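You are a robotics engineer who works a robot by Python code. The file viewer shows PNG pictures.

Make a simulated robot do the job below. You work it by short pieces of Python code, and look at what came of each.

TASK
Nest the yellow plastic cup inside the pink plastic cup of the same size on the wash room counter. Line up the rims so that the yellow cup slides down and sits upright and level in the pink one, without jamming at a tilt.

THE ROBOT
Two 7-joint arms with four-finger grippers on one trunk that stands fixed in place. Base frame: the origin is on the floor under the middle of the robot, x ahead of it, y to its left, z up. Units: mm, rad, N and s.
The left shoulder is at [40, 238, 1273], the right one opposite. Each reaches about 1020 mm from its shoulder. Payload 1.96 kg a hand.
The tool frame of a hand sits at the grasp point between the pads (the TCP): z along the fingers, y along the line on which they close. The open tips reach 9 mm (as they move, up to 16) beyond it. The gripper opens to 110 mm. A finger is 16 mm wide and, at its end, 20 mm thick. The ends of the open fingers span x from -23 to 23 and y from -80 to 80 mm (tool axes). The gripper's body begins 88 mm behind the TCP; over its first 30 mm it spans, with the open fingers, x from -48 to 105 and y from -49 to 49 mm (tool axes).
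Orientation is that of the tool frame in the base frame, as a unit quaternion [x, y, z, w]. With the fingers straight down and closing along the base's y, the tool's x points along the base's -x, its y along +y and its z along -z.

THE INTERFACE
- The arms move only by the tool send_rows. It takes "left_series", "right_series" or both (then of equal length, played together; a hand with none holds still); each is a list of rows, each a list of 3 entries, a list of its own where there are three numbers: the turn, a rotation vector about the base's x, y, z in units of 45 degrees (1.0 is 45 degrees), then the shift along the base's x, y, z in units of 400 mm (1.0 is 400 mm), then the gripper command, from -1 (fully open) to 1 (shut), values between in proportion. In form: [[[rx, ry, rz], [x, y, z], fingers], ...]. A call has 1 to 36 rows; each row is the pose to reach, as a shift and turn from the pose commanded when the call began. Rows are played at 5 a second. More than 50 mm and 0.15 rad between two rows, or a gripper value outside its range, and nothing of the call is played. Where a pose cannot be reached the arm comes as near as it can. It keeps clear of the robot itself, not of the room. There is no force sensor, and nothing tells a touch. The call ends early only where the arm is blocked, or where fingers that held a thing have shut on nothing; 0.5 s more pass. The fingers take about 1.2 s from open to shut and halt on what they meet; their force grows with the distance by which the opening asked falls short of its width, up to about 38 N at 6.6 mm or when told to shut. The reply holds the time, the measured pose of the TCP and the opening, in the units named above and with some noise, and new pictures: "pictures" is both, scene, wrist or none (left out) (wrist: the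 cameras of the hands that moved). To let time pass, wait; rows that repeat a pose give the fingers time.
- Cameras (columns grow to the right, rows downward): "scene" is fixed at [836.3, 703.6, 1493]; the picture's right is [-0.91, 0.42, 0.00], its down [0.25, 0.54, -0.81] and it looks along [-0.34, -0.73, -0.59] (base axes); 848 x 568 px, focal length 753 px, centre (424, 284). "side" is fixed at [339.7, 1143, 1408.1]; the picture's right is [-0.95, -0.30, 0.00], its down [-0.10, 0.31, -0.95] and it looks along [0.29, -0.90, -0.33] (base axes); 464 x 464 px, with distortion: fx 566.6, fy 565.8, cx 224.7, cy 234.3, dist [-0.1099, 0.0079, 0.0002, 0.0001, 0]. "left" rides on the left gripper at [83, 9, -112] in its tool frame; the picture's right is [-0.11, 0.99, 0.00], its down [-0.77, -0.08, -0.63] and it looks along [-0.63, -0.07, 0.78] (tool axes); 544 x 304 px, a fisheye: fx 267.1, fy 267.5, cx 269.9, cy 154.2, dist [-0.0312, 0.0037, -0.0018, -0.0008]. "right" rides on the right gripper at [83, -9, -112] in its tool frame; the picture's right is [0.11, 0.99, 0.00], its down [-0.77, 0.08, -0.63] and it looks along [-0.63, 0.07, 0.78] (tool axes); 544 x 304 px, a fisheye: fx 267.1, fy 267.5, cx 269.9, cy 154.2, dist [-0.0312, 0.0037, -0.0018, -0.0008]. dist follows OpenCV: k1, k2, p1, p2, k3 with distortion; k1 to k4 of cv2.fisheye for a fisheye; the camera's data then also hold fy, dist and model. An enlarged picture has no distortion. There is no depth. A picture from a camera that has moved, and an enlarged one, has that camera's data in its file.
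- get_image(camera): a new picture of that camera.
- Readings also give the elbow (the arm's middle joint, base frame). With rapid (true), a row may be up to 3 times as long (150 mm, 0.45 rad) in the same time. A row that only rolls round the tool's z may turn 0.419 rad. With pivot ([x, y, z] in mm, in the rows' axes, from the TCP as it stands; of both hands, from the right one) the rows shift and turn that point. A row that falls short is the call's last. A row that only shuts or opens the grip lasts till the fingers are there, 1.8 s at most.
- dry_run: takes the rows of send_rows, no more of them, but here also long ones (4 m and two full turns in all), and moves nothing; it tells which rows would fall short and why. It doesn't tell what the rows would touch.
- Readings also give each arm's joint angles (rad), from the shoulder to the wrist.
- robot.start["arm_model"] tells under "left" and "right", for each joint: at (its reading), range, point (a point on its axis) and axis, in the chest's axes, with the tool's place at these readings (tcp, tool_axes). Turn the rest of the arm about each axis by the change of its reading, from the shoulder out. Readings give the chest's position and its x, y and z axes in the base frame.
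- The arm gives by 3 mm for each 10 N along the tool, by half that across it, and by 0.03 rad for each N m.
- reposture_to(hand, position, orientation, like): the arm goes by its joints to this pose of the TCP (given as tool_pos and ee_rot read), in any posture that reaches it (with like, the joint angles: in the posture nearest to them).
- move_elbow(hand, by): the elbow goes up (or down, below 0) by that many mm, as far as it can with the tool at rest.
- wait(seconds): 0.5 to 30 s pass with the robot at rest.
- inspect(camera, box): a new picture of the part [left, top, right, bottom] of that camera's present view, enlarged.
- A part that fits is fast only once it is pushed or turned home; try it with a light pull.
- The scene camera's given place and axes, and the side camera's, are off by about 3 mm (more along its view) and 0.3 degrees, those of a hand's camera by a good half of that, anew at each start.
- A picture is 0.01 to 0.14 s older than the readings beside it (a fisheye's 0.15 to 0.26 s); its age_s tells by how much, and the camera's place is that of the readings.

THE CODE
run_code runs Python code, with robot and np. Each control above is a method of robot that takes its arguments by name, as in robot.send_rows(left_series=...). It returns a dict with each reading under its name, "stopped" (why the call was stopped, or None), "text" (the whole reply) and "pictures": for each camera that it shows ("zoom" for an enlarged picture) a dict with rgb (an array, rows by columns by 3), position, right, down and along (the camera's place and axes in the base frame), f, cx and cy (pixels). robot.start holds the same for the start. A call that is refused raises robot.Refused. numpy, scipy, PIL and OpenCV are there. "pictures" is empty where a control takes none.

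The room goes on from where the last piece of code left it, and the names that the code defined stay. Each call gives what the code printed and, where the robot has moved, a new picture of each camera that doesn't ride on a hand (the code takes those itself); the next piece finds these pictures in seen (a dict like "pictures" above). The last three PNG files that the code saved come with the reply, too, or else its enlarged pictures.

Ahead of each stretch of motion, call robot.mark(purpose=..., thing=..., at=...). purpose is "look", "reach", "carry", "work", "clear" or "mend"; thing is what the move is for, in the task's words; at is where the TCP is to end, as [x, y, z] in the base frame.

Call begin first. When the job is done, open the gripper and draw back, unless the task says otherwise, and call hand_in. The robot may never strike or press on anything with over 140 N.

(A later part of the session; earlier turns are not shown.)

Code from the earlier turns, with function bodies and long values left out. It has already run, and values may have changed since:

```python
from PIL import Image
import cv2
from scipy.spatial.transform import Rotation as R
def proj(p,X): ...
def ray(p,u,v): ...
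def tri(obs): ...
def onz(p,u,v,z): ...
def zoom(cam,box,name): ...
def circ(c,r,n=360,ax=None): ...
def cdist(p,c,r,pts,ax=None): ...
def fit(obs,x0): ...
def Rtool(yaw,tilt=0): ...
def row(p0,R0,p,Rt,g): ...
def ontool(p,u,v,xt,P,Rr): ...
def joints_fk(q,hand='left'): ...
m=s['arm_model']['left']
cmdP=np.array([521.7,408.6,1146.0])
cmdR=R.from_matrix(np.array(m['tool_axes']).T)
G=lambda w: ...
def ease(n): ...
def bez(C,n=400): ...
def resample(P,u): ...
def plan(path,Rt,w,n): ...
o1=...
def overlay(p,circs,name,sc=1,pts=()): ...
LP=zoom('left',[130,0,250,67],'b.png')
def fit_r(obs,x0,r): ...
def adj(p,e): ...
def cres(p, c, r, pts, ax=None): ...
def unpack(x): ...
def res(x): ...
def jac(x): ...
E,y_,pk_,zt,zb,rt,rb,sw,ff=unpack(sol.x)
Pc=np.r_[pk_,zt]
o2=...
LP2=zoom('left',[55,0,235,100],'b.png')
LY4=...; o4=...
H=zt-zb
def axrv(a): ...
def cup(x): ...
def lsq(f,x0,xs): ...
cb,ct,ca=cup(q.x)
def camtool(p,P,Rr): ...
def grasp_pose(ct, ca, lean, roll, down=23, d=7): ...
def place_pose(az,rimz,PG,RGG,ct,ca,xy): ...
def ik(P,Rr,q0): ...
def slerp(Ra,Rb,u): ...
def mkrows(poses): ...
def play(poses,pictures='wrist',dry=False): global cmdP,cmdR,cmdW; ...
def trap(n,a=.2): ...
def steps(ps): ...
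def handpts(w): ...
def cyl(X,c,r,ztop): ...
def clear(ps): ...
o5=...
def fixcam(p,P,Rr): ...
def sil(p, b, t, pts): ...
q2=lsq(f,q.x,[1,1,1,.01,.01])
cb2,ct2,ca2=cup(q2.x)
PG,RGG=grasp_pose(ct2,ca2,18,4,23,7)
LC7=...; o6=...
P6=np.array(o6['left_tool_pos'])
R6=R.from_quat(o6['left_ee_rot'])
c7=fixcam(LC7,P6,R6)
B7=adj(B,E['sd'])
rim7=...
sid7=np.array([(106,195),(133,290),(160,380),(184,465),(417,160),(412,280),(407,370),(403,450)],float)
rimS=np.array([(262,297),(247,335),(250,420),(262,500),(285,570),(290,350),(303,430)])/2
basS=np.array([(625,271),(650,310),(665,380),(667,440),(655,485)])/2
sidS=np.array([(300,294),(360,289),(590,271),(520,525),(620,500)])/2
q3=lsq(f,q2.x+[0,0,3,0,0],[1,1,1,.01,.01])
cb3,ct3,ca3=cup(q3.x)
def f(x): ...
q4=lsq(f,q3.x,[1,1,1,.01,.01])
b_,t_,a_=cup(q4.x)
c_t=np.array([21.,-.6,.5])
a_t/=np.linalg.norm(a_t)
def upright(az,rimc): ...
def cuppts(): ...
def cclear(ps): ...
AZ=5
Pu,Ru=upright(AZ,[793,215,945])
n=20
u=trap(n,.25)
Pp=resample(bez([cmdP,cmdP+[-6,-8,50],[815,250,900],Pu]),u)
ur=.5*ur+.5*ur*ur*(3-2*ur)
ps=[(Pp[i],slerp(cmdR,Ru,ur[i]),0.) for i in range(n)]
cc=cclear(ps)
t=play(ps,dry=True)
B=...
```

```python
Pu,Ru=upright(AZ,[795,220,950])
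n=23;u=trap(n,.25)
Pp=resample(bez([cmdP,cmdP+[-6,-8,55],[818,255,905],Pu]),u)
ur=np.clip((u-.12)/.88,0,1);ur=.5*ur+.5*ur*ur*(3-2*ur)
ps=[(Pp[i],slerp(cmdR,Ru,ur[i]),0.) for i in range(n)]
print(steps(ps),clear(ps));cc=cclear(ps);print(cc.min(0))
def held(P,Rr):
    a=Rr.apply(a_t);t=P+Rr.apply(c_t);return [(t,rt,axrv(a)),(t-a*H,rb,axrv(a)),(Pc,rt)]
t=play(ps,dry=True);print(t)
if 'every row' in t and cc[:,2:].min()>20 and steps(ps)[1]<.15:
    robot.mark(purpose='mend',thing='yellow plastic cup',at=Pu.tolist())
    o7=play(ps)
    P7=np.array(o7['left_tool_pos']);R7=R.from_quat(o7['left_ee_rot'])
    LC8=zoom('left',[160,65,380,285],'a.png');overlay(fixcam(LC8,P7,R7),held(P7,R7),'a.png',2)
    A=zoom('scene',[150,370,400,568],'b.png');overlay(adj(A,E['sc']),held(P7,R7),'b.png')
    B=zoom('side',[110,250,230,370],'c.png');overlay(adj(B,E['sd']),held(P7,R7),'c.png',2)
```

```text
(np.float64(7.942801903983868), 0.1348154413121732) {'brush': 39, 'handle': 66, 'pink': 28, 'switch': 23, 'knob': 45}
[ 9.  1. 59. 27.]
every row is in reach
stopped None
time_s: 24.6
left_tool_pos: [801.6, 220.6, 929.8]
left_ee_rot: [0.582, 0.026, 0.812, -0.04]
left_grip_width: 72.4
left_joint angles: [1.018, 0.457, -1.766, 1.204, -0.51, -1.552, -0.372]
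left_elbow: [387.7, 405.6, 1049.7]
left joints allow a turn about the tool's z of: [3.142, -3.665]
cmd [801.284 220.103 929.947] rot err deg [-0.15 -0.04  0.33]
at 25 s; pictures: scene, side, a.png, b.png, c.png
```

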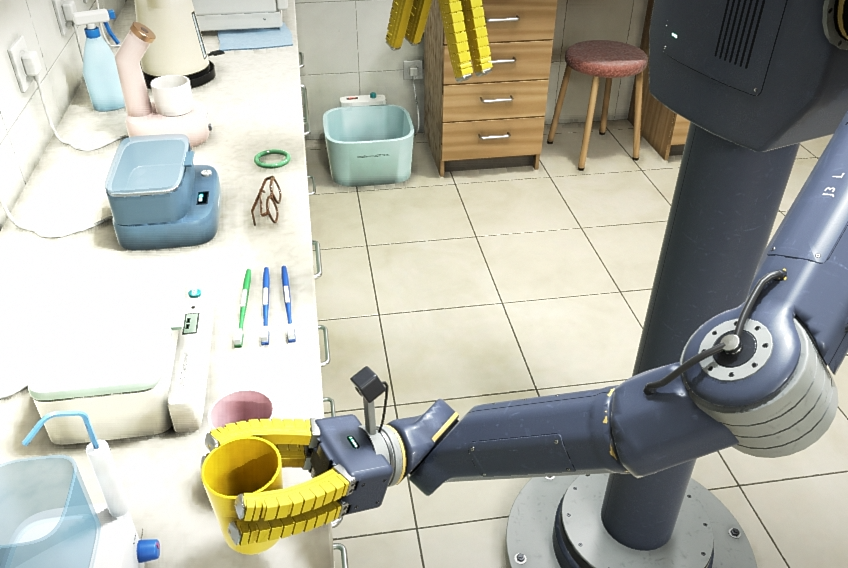

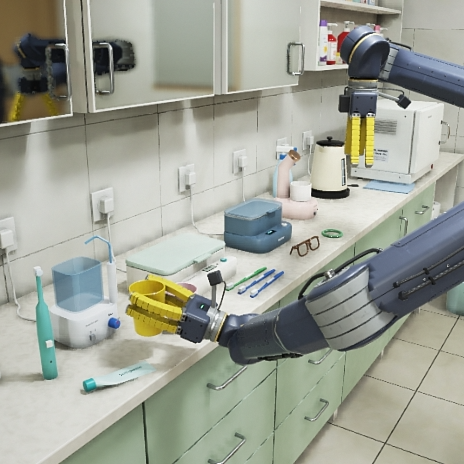

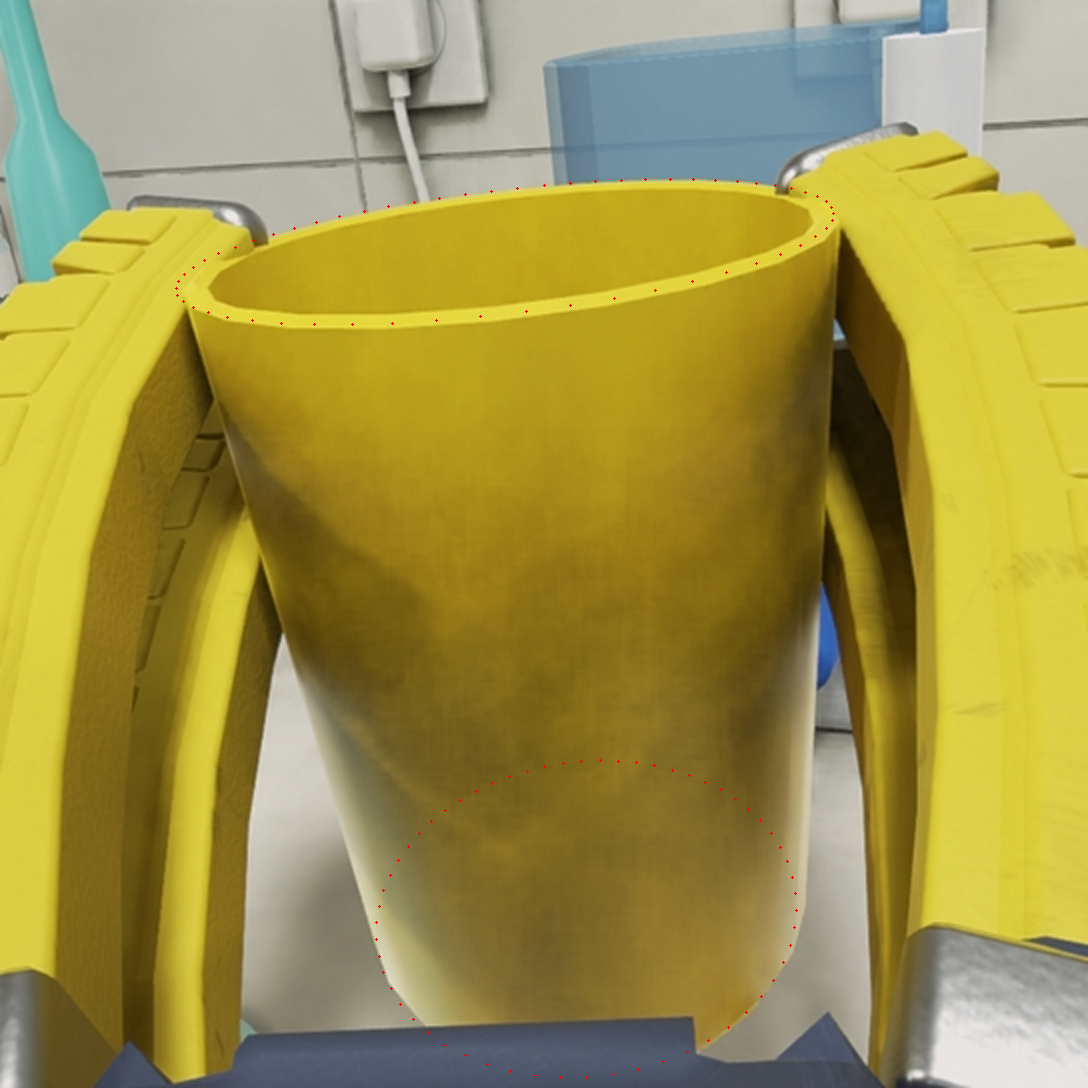

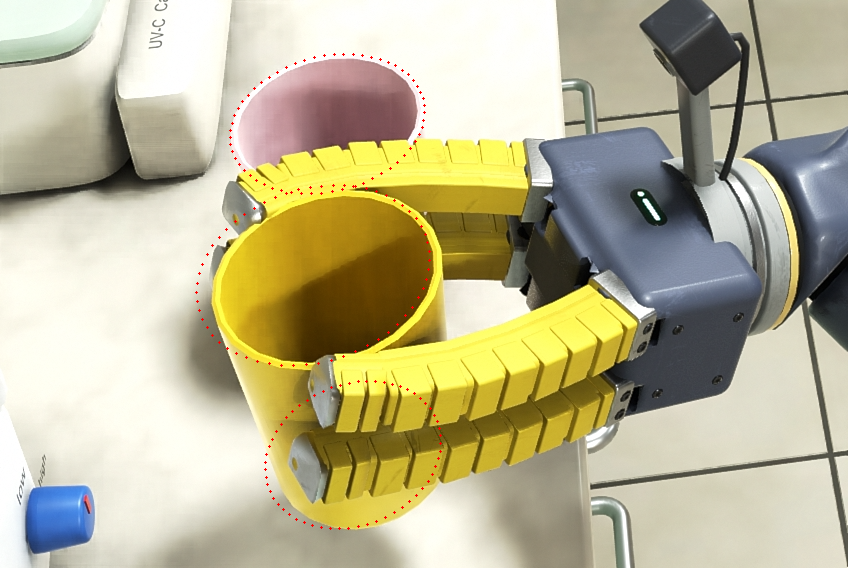

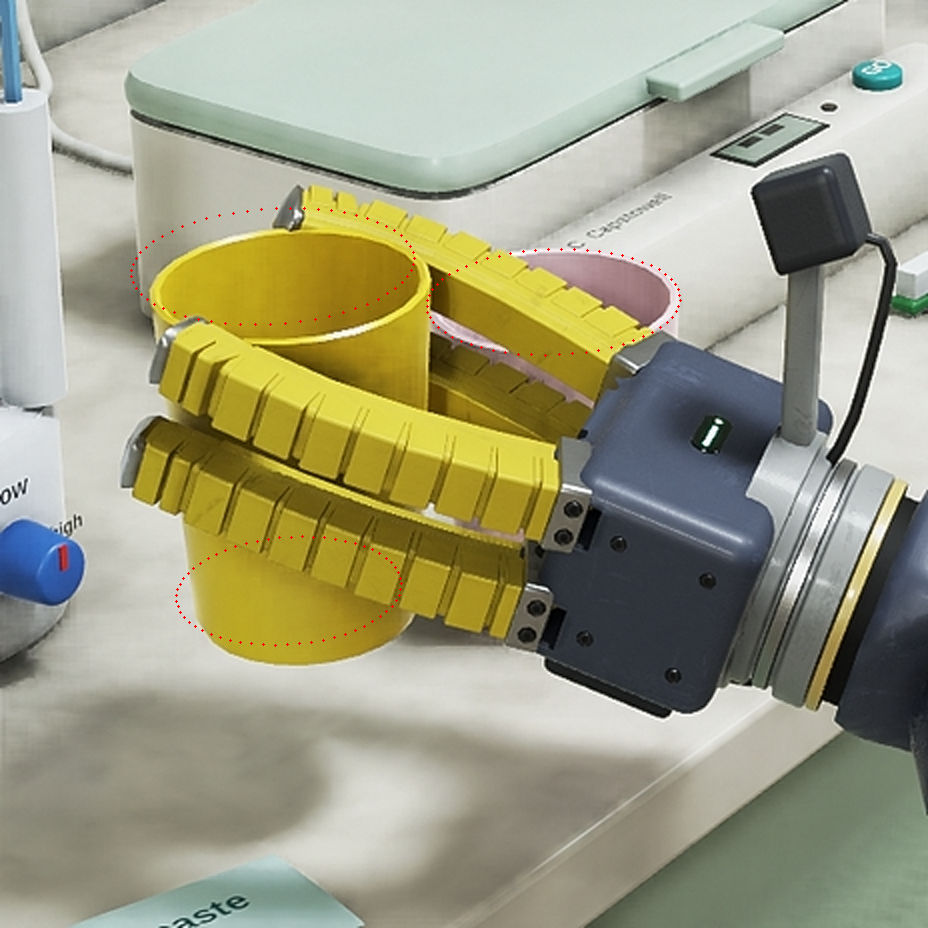

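```python
A8=adj(A,E['sc']);B8=adj(B,E['sd'])
def cup2(x):
    a=np.array([x[3],x[4],1.]);a/=np.linalg.norm(a);return x[:3]-a*H,x[:3],a
rA=np.array([(213,295),(218,265),(240,232),(275,203),(315,190),(355,188),(395,195),(425,215),(441,245),(438,280),(415,320),(385,345),(300,368),(265,364),(235,348),(218,322)],float)
bA=np.array([(300,513),(325,526),(355,530),(390,522),(415,508)],float)
rB=np.array([(150,297),(165,267),(205,243),(260,230),(330,229),(385,239),(420,258),(431,280),(415,308),(375,330),(320,343),(270,346)])/2
bB=np.array([(205,640),(240,658),(290,665),(340,661),(385,645),(408,625)])/2
def f(x):
    b,t,a=cup2(x);return np.r_[cres(A8,t,rt,rA,axrv(a)),cres(A8,b,rb,bA,axrv(a)),cres(B8,t,rt,rB,axrv(a)),cres(B8,b,rb,bB,axrv(a))]
q5=lsq(f,[792,220,946,0,0],[1,1,1,.01,.01]);print(q5.x,cup2(q5.x),np.std(q5.fun));print(held(P7,R7))
for (ua,ub),X in zip([((678,329),(619,544)),((739,317),(708,580)),((657,394),(585,638)),((717,380),(673,676))],[(sw[0],-sw[1],sw[2]),(sw[0],-sw[1],sw[3]),(-sw[0],-sw[1],sw[2]),(-sw[0],-sw[1],sw[3])]):
    X_,e=tri([(A8,*ua),(B8,ub[0]/2,ub[1]/2)]);print(X_,X_-(P7+R7.apply(X)),e)
T0=np.eye(4);T0[:3,:3]=np.array(m['tool_axes']).T;T0[:3,3]=m['tcp']
for o in (o1,o2,o4,o5,o6,o7):
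    T=joints_fk(o['left_joint angles'])@T0;print(T[:3,3]+[0,0,1273]-o['left_tool_pos'])
L8=robot.get_image(camera='left')['pictures']['left'];overlay(fixcam(L8,P7,R7),held(P7,R7),'a.png',2)
```

```text
[791.27  218.273 943.676  -0.001   0.004] (array([791.325, 217.923, 849.779]), array([791.27 , 218.273, 943.676]), array([-0.001,  0.004,  1.   ])) 0.4193779639019615
[(array([795.303, 220.513, 949.849]), np.float64(35.98319518963799), array([-0.003, -0.001,  0.   ])), (array([795.367, 220.268, 855.951]), np.float64(29.436072636685772), array([-0.003, -0.001,  0.   ])), (array([767.939,  98.46 , 890.025]), np.float64(35.98319518963799))]
[687.923 255.867 904.421] [-4.554 -0.759 -5.151] [np.float64(0.2238459849505909), np.float64(0.22384598495050914)]
[665.388 254.501 897.357] [-4.518  0.    -4.519] [np.float64(0.3927870969095009), np.float64(0.3927870969095755)]
[697.26  257.151 877.201] [-4.466 -0.479 -4.967] [np.float64(0.5605781308103842), np.float64(0.5605781308103402)]
[674.731 255.127 869.436] [-4.424 -0.378 -5.036] [np.float64(0.40950977898363), np.float64(0.40950977898352275)]
[0.386 1.217 0.077]
[-0.808  0.514 -1.97 ]
[0.321 0.035 0.53 ]
[-0.347 -0.561  0.621]
[ 0.825  0.092 -0.912]
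[ 0.156 -0.609  1.366]
at 25 s; pictures: a.png
```

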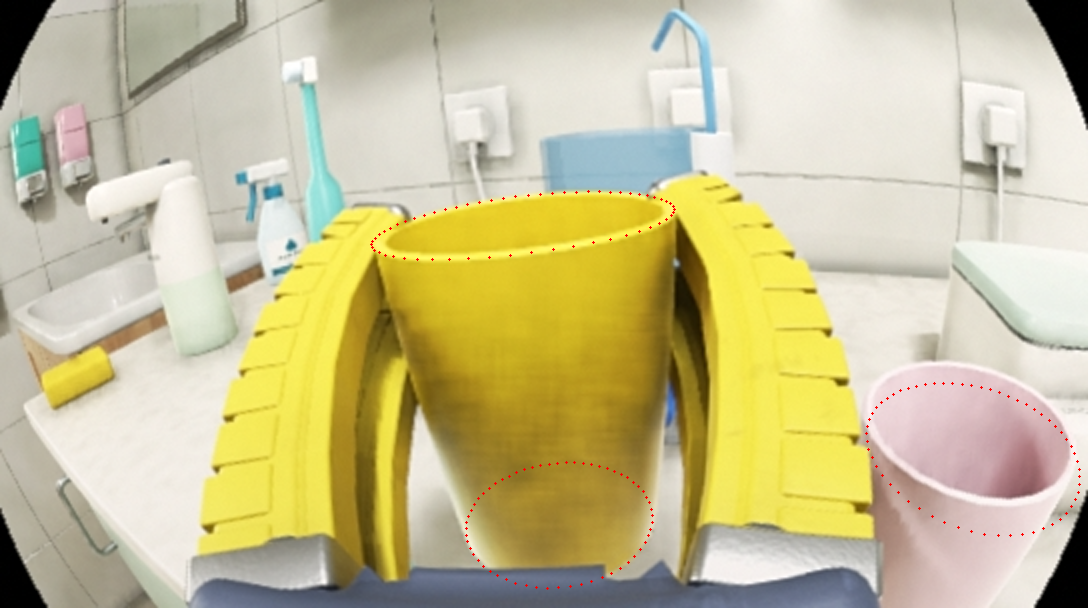

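```python
LP8=zoom('left',[425,170,544,275],'a.png')
off=np.array([-4.3,-1.2,-5.6])
overlay(fixcam(LP8,P7+off,R7),[(Pc,rt)],'a.png',2)
print({k:v for k,v in LP8.items() if k!='rgb'})
im=Image.fromarray(L8['rgb']).crop((424,170,544,270)).resize((1080,900),Image.BICUBIC);im=np.array(im)
for u_,v_ in proj(fixcam(L8,P7+off,R7),circ(Pc,rt,60)): cv2.circle(im,(int((u_-424)*9),int((v_-170)*9)),2,(255,0,0),-1)
Image.fromarray(im).save('b.png')
```

```text
{'position': array([672.1, 198.7, 971. ]), 'right': array([ 0.125, -0.987, -0.105]), 'down': array([-0.357,  0.054, -0.933]), 'along': array([ 0.926,  0.154, -0.345]), 'f': 261.9, 'cx': -17.9, 'cy': -17.9, 'age_s': 0.198}
at 25 s; pictures: a.png, b.png
```

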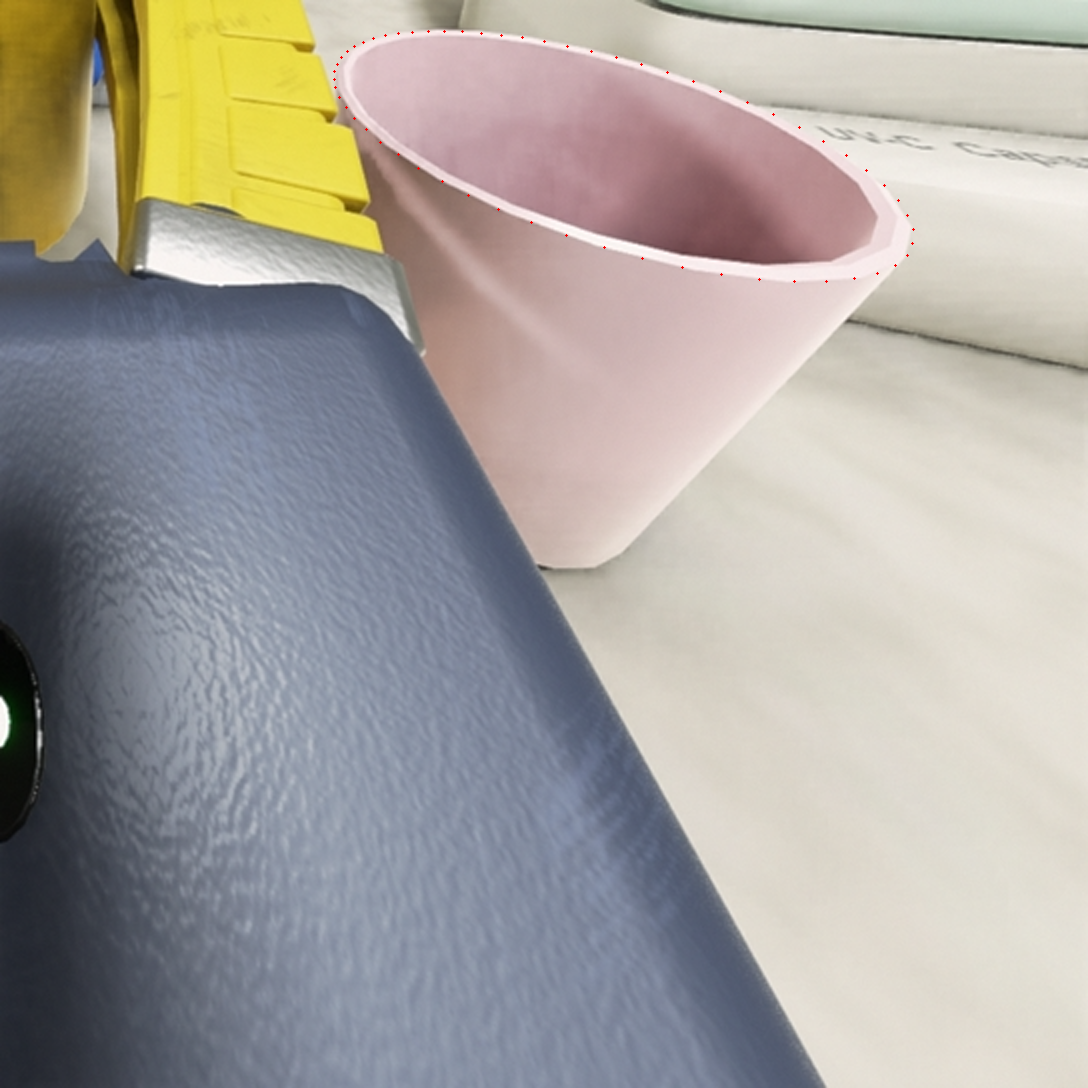

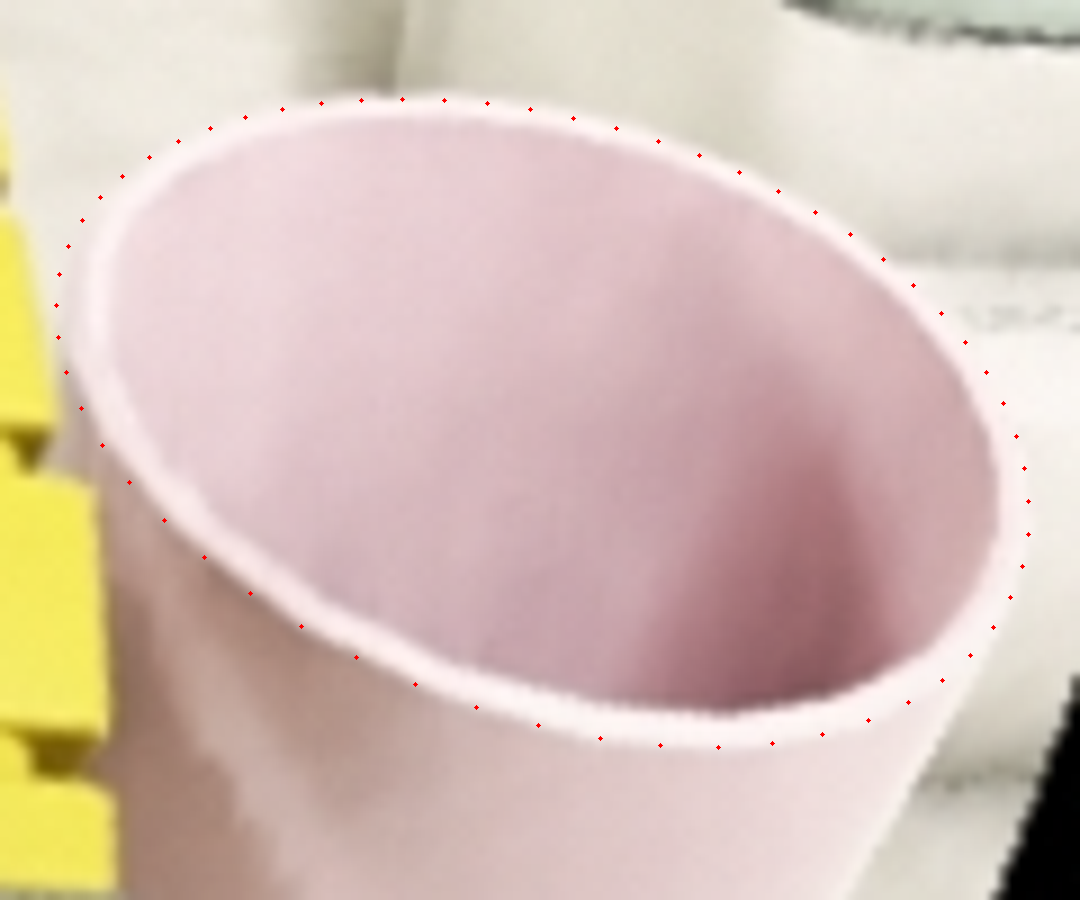

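```python
Ph,Rh=upright(AZ,np.r_[pk_,994]-off-[.2,.2,0])
a=cmdP.copy()
ps=plan(bez([a,a+[-3,-15,55],[Ph[0]+12,Ph[1]+70,1003],np.r_[Ph[:2],1005],Ph]),Rh,0.,13)
cc=cclear([(p+off,r,w) for p,r,w in ps]);print(steps(ps),clear(ps));print(cc.T)
t=play(ps,dry=True);print(t)
if 'every row' in t and cc[:,2].min()>=6:
    robot.mark(purpose='carry',thing='yellow plastic cup',at=(Ph-[0,0,50]).tolist())
    o8=play(ps)
    P8=np.array(o8['left_tool_pos']);R8=R.from_quat(o8['left_ee_rot'])
    ideal=[(np.r_[pk_,994],rt),(np.r_[pk_,994-H],rb),(Pc,rt)]
    L9=robot.get_image(camera='left')['pictures']['left'];overlay(fixcam(L9,P8+off,R8),held(P8+off,R8),'a.png',2)
    A9=adj(zoom('scene',[150,315,380,469],'b.png'),E['sc']);overlay(A9,ideal,'b.png',1.5)
    B9=adj(zoom('side',[140,230,230,320],'c.png'),E['sd']);overlay(B9,ideal,'c.png',2)
```

```text
(np.float64(18.60565633709999), 2.2476596257619567e-16) {'brush': 136, 'handle': 72, 'pink': 17, 'switch': 134, 'knob': 95}
[[ 39.  46.  57.  69.  79.  87.  92.  95.  94.  92.  86.  80.  78.]
 [ 56.  63.  74.  86.  99. 109. 116. 119. 120. 117. 112. 106. 103.]
 [ 56.  53.  49.  41.  30.  19.  20.  23.  24.  21.  16.  10.   7.]
 [ 25.  24.  25.  25.  18.  14.  18.  23.  29.  28.  26.  24.  24.]]
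every row is in reach
stopped None
time_s: 27.6
left_tool_pos: [777.2, 98.2, 979.9]
left_ee_rot: [0.583, 0.026, 0.811, -0.04]
left_grip_width: 72.4
left_joint angles: [1.037, 0.333, -1.705, 1.353, -0.38, -1.682, -0.586]
left_elbow: [407.0, 351.2, 1052.9]
left joints allow a turn about the tool's z of: [3.142, -4.189]
cmd [778.323  99.563 979.547] rot err deg [-0.16  0.12  0.33]
at 28 s; pictures: scene, side, a.png, b.png, c.png
```

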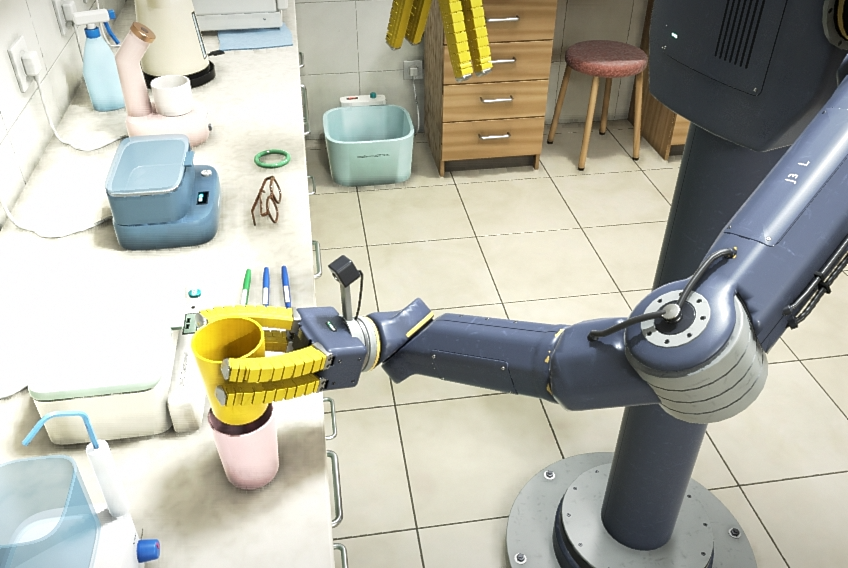

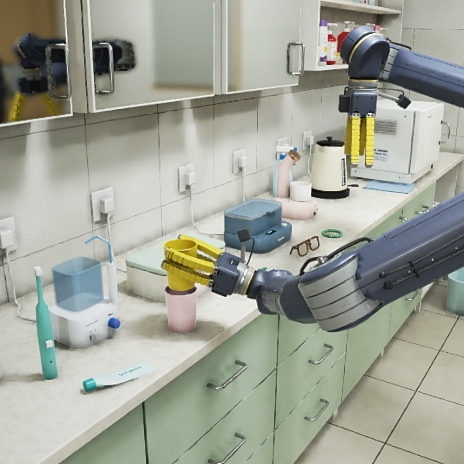

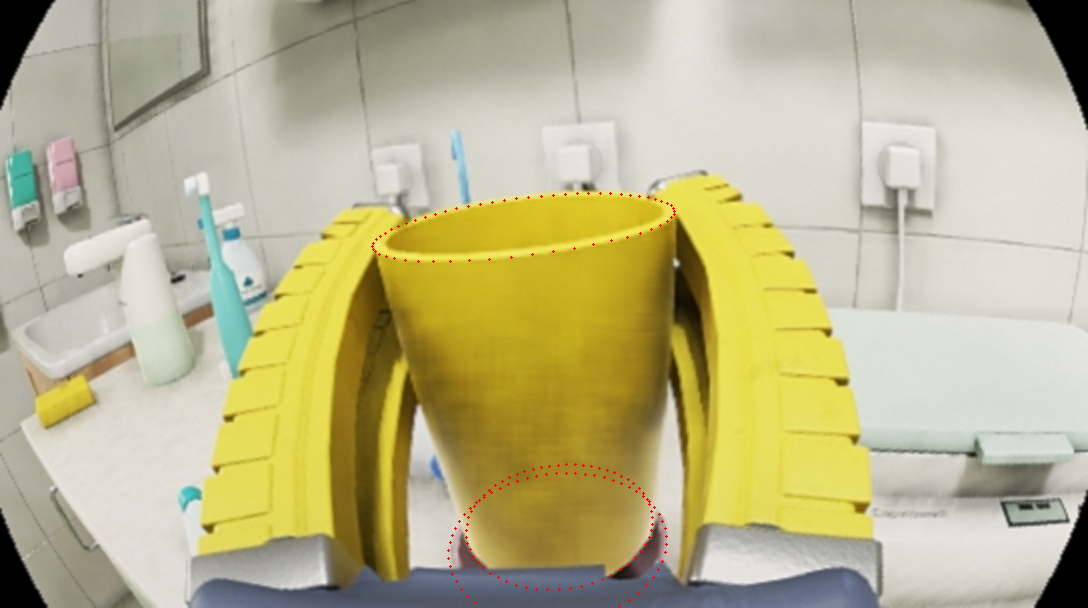

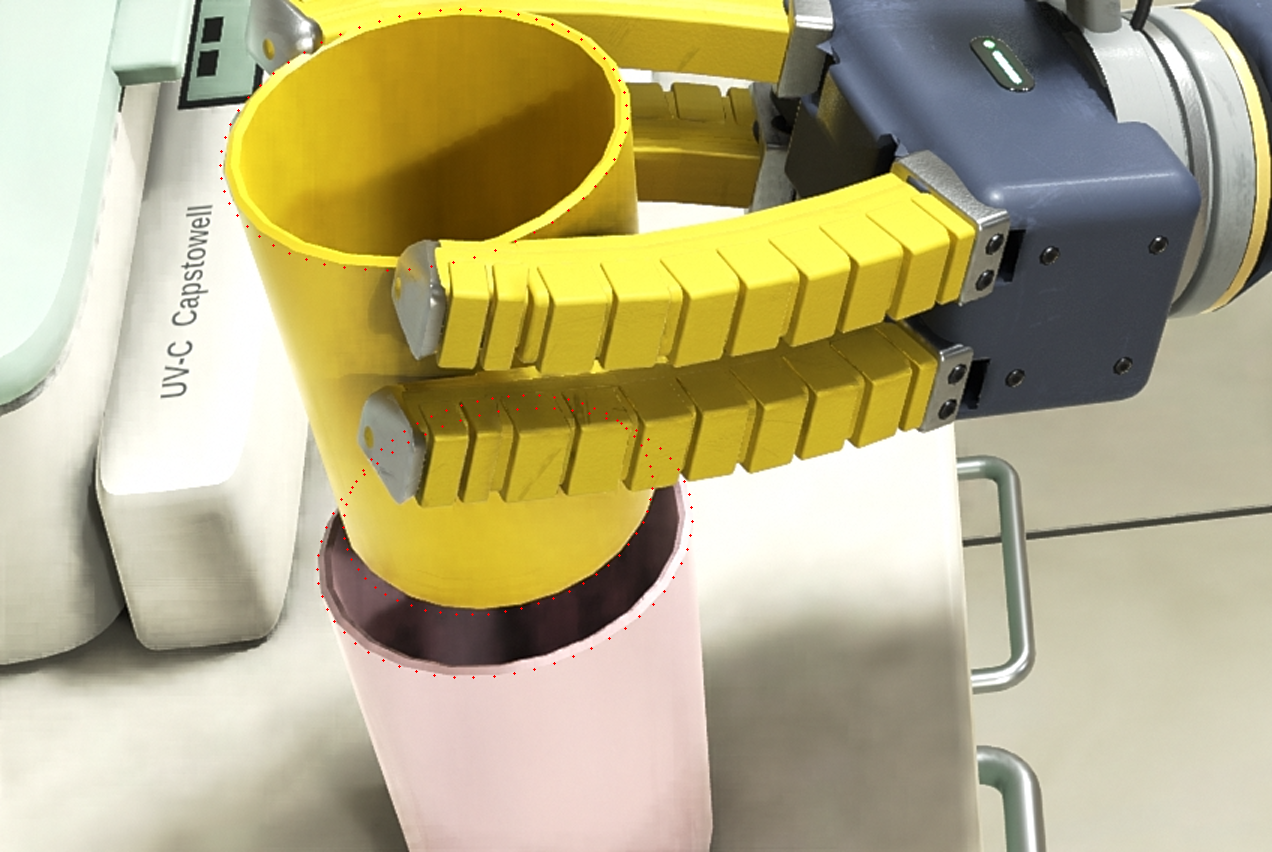

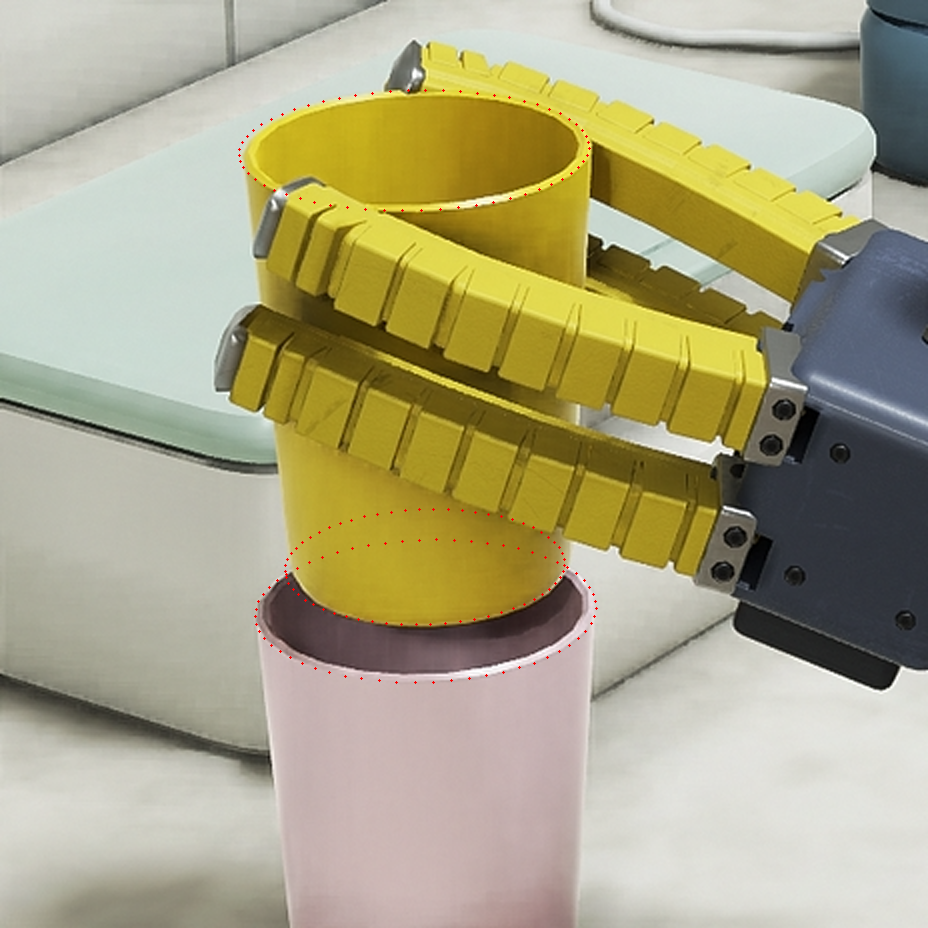

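```python
LZ9=zoom('left',[210,215,345,304],'a.png');overlay(fixcam(LZ9,P8+off,R8),held(P8+off,R8),'a.png',2)
rA=np.array([(226,170),(233,125),(262,85),(340,30),(400,13),(460,10),(520,15),(580,35),(620,70),(633,110),(620,160),(580,210),(530,238),(370,267),(310,258),(265,238),(236,205)])/1.5
bA=np.array([(355,553),(385,582),(425,602),(475,609),(525,603),(575,585),(615,558),(645,520)])/1.5
rB=np.array([(244,157),(262,126),(310,103),(370,92),(450,91),(520,100),(570,118),(592,147),(575,178),(520,201),(450,211),(400,211)])/2
bB=np.array([(300,587),(335,612),(385,625),(430,627),(485,620),(530,604),(560,577)])/2
pA=np.array([(320,570),(330,520),(335,615),(380,655),(440,674),(510,674),(580,652),(640,612),(680,560),(690,510)])/1.5
pB=np.array([(258,612),(275,582),(275,645),(325,670),(390,682),(460,679),(530,662),(580,632),(594,605),(580,578)])/2
def f(x):
    b,t,a=cup2(x);return np.r_[cres(A9,t,rt,rA,axrv(a)),cres(A9,b,rb,bA,axrv(a)),cres(B9,t,rt,rB,axrv(a)),cres(B9,b,rb,bB,axrv(a))]
q6=lsq(f,[768,98,994,0,0],[1,1,1,.01,.01]);print(cup2(q6.x),np.std(q6.fun))
q7=lsq(lambda x:np.r_[cres(A9,x,rt,pA),cres(B9,x,rt,pB)],Pc,[1,1,1]);print('pink',q7.x,np.std(q7.fun))
# lower fingers' under side relative to the yellow rim
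prof=[(10,32),(-4,33),(-25,36),(-46,35.5),(-66,30),(-81,25),(-88,20)]
for z,y in prof:
    X=np.array([-23,y,z])-c_t;h=X@a_t;print(z,'below rim',round(-h,1),'radius',round(np.linalg.norm(X-h*a_t),1))
for X in([-25,0,-85],[-48,0,-100]):
    X=np.array(X)-c_t;h=X@a_t;print('palm below rim',round(-h,1),'radius',round(np.linalg.norm(X-h*a_t),1))
```

```text
(array([767.066,  97.092, 899.893]), array([766.92 ,  98.384, 993.781]), array([-0.002,  0.014,  1.   ])) 0.3728857809043388
pink [767.801  98.308 890.226] 0.2867297845823577
10 below rim 38.8 radius 39.7
-4 below rim 43.3 radius 34.7
-25 below rim 50.1 radius 37.6
-46 below rim 56.9 radius 46.6
-66 below rim 63.2 radius 57.4
-81 below rim 68.0 radius 67.9
-88 below rim 70.2 radius 72.5
palm below rim 71.0 radius 66.2
palm below rim 97.6 radius 73.0
at 28 s; pictures: a.png
```

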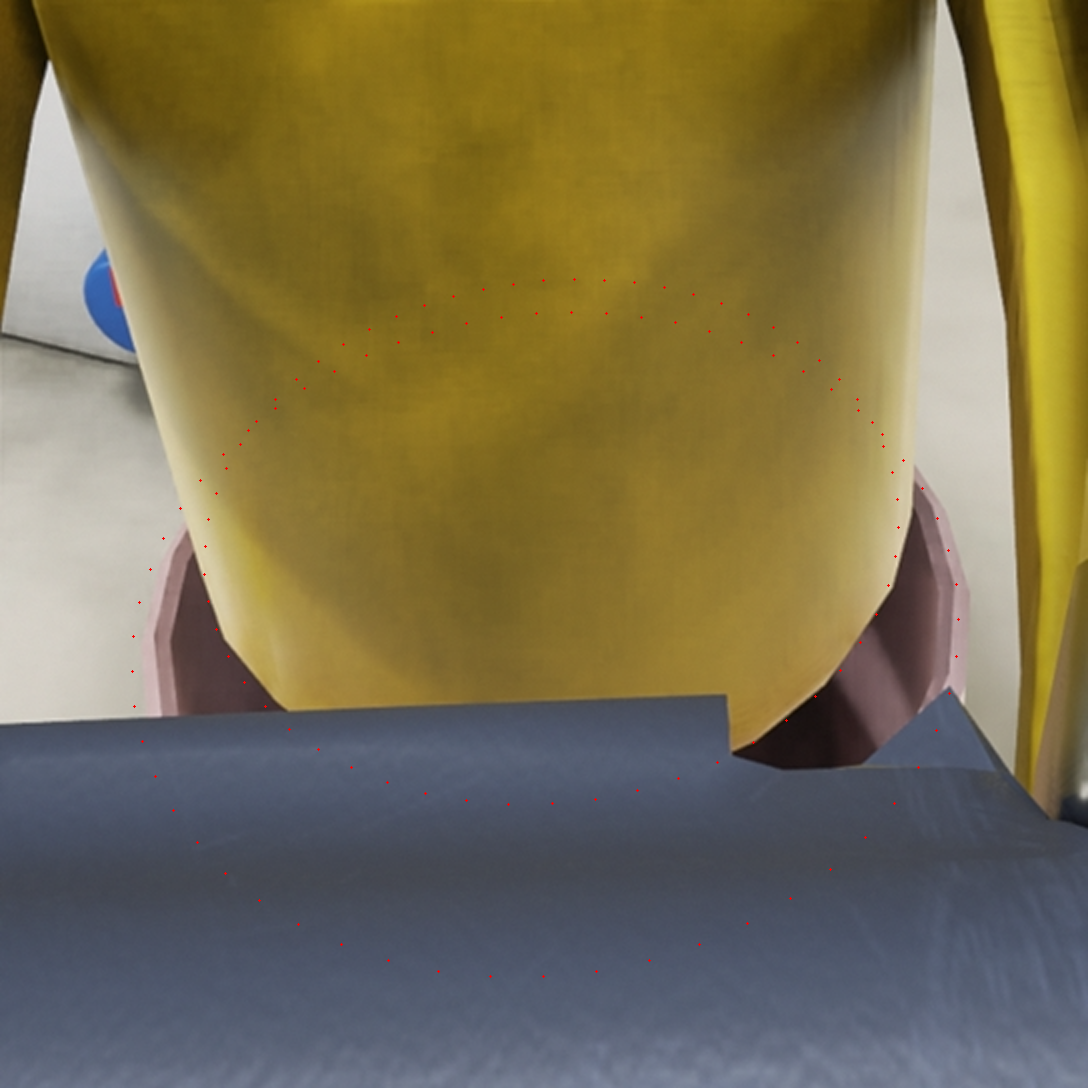

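```python
a=cmdP.copy();tg=a+[.8,1.0,-51.5]
ps=plan(bez([a,a+[.8,1,-8],a+[.8,1,-20],tg]),Rh,0.,9)
t=play(ps,dry=True);print(t)
if 'every row' in t:
    robot.mark(purpose='carry',thing='yellow plastic cup',at=tg.tolist())
    o9=play(ps)
    P9=np.array(o9['left_tool_pos']);R9=R.from_quat(o9['left_ee_rot'])
    ideal=[(np.r_[pk_,942.3],rt),(Pc,rt),(np.r_[pk_,zb],rb)]
    LZ=zoom('left',[170,80,380,290],'a.png');overlay(fixcam(LZ,P9+off,R9),[],'a.png',2)
    A10=adj(zoom('scene',[150,340,380,494],'b.png'),E['sc']);overlay(A10,ideal,'b.png',1.5)
    B10=adj(zoom('side',[140,250,230,340],'c.png'),E['sd']);overlay(B10,ideal,'c.png',2)
```

```text
every row is in reach
stopped None
time_s: 30.1
left_tool_pos: [781.2, 99.6, 940.3]
left_ee_rot: [0.578, 0.026, 0.814, -0.04]
left_grip_width: 69.8
left_joint angles: [0.995, 0.284, -1.733, 1.21, -0.435, -1.669, -0.489]
left_elbow: [400.9, 329.7, 1033.3]
left joints allow a turn about the tool's z of: [3.142, -3.84]
cmd [779.123 100.563 928.047] rot err deg [-0.13 -0.54  0.33]
at 30 s; pictures: scene, side, a.png, b.png, c.png
```

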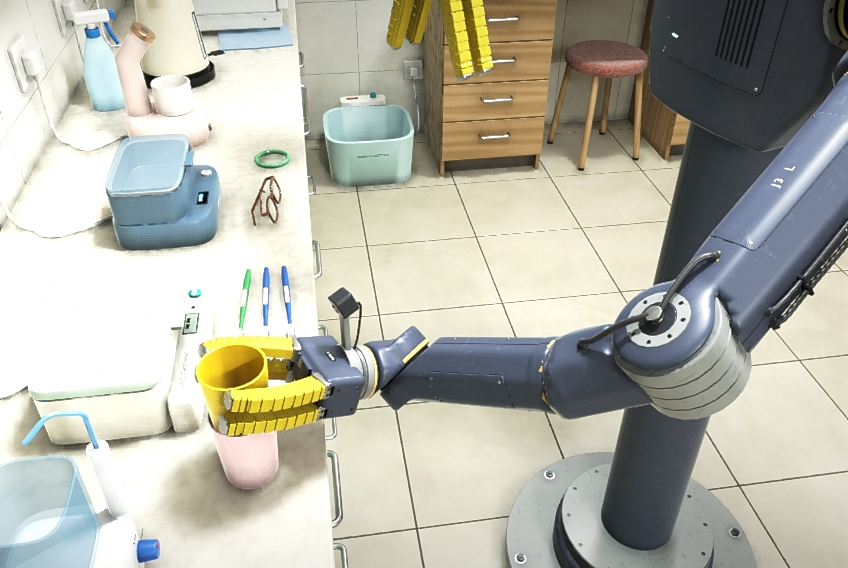

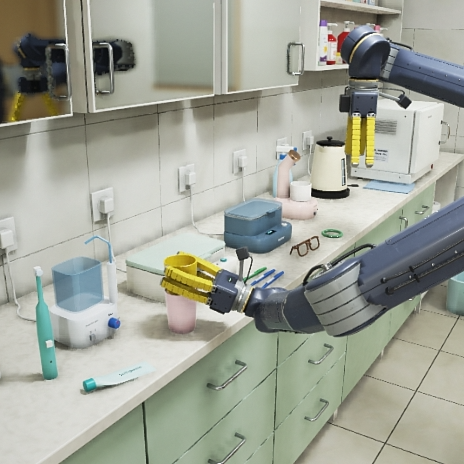

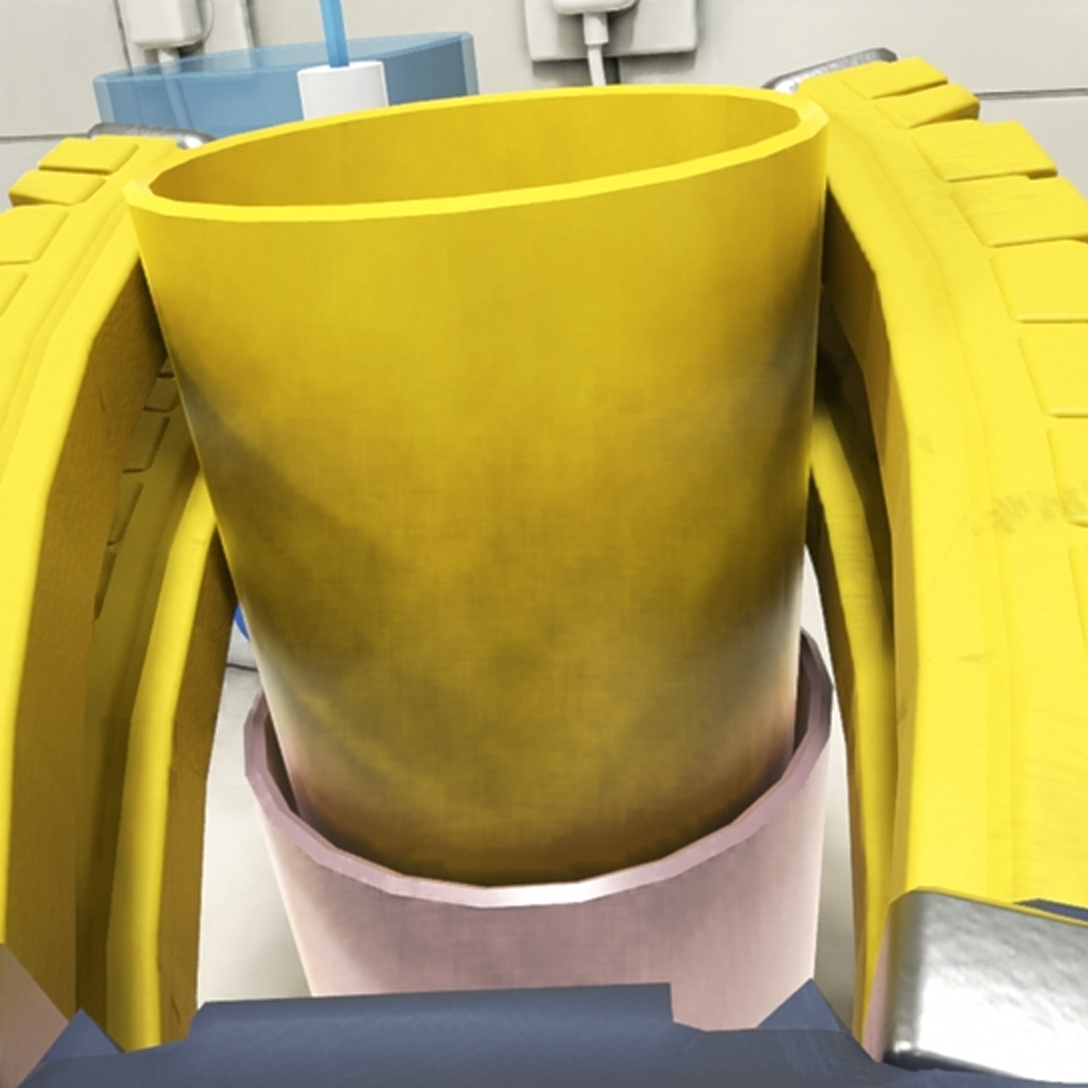

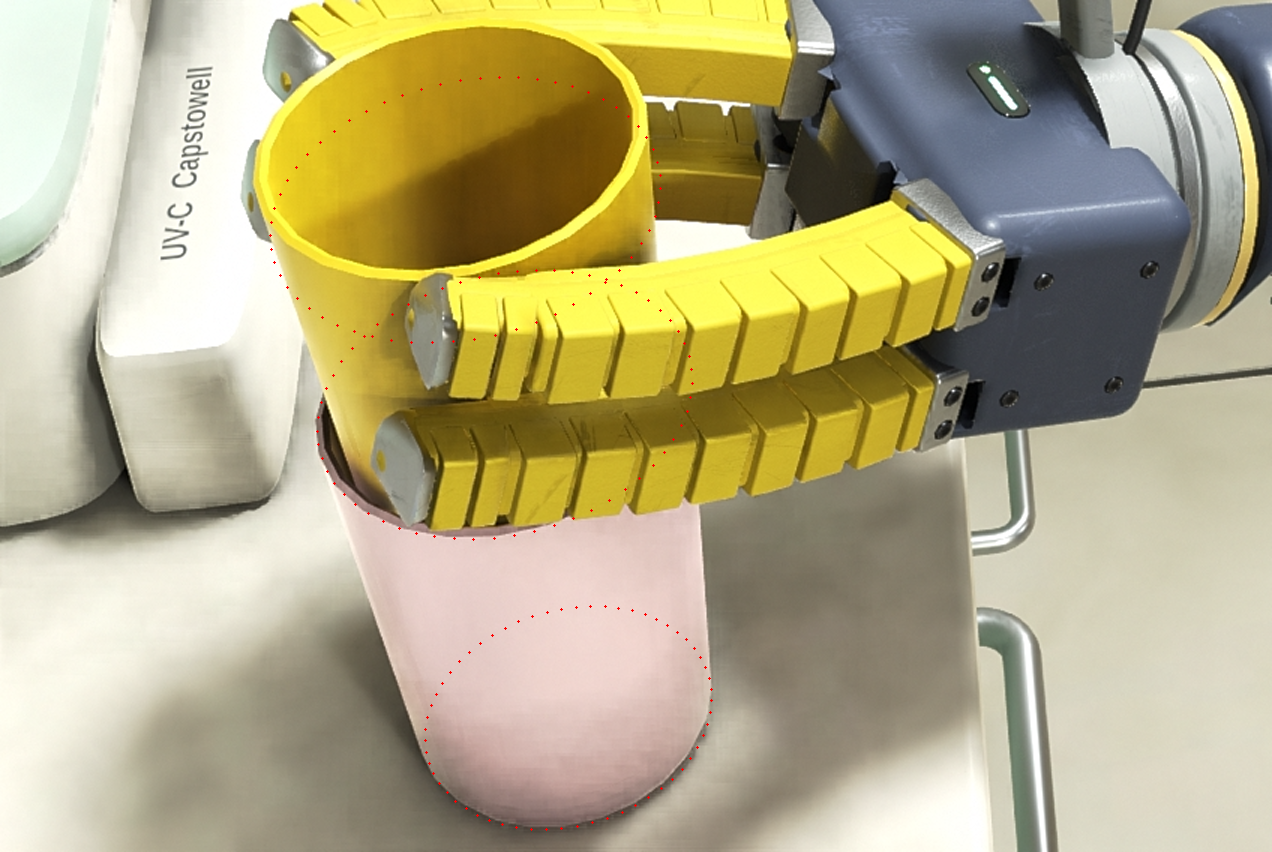

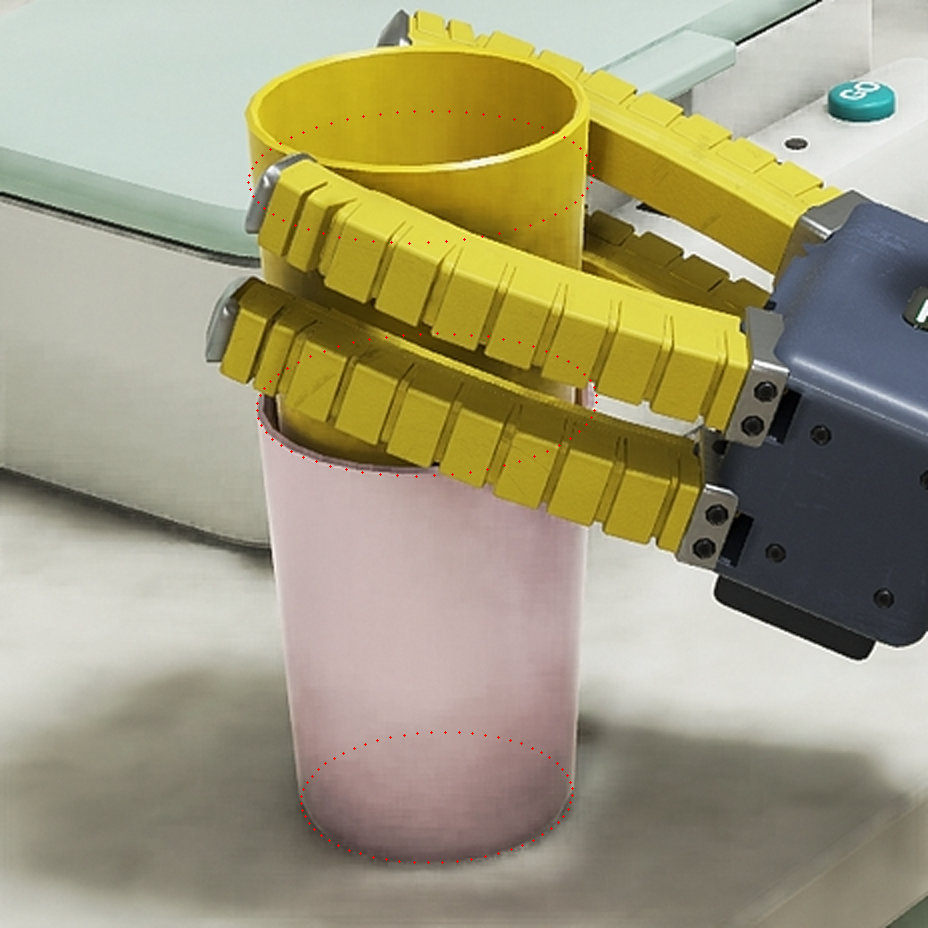

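```python
rA=np.array([(254,180),(262,135),(290,95),(360,45),(420,25),(490,20),(550,27),(605,48),(640,85),(650,125),(635,175),(595,225),(530,260),(470,276),(390,279),(330,268),(285,243),(262,212)])/1.5
rB=np.array([(246,112),(262,85),(310,60),(370,48),(450,46),(520,55),(568,75),(590,105),(575,135),(520,162),(450,173),(380,173),(320,164),(270,143)])/2
q8=lsq(lambda x:np.r_[cres(A10,x[:3],rt,rA,axrv([x[3],x[4],1])),cres(B10,x[:3],rt,rB,axrv([x[3],x[4],1]))],[768,98,958,0,0],[1,1,1,.01,.01]);print('yellow rim',q8.x,np.std(q8.fun))
c10=fixcam(LZ,P9+off,R9)
rW=np.array([(124,190),(200,150),(330,115),(480,93),(620,84),(750,88),(812,100),(829,120),(790,148),(700,176),(560,201),(400,218),(260,223),(160,214)])/2
sW=np.array([(140,250),(178,385),(230,570),(275,735),(826,200),(816,380),(807,540),(798,700)])/2
pW=np.array([(245,730),(248,778),(285,835),(340,872),(420,901),(500,908),(590,901),(680,874),(755,833),(808,778),(830,720),(826,672)])/2
def f(x):
    b,t,a=cup2(x);return np.r_[cres(c10,t,rt,rW,axrv(a)),sil(c10,b,t,sW)]
q9=lsq(f,[768,98,958,0,0],[1,1,1,.01,.01]);print('wrist yellow',cup2(q9.x),np.std(q9.fun))
q10=lsq(lambda x:cres(c10,x,rt,pW),Pc,[1,1,1]);print('wrist pink',q10.x,np.std(q10.fun))
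def enh(p,box,sc):
    im=Image.fromarray(p['rgb']).crop(box);im=np.array(im.resize((im.width*sc,im.height*sc),Image.BICUBIC))
    lab=cv2.cvtColor(im,cv2.COLOR_RGB2LAB);lab[...,0]=cv2.createCLAHE(3,(4,4)).apply(lab[...,0]);return cv2.cvtColor(lab,cv2.COLOR_LAB2RGB)
Image.fromarray(enh(LP,(0,0,544,380),2)).save('a.png')
Image.fromarray(enh(LP2,(30,0,544,420),2)).save('b.png')
Image.fromarray(enh(LY4,(140,0,400,260),4)).save('c.png')
```

```text
yellow rim [768.168  98.118 957.301  -0.015   0.002] 0.20644478958710982
wrist yellow (array([768.887,  97.722, 864.61 ]), array([768.019,  97.143, 958.502]), array([-0.009, -0.006,  1.   ])) 0.16395460424116928
wrist pink [769.18   97.941 889.834] 0.1576698176872142
at 30 s; pictures: a.png, b.png, c.png
```

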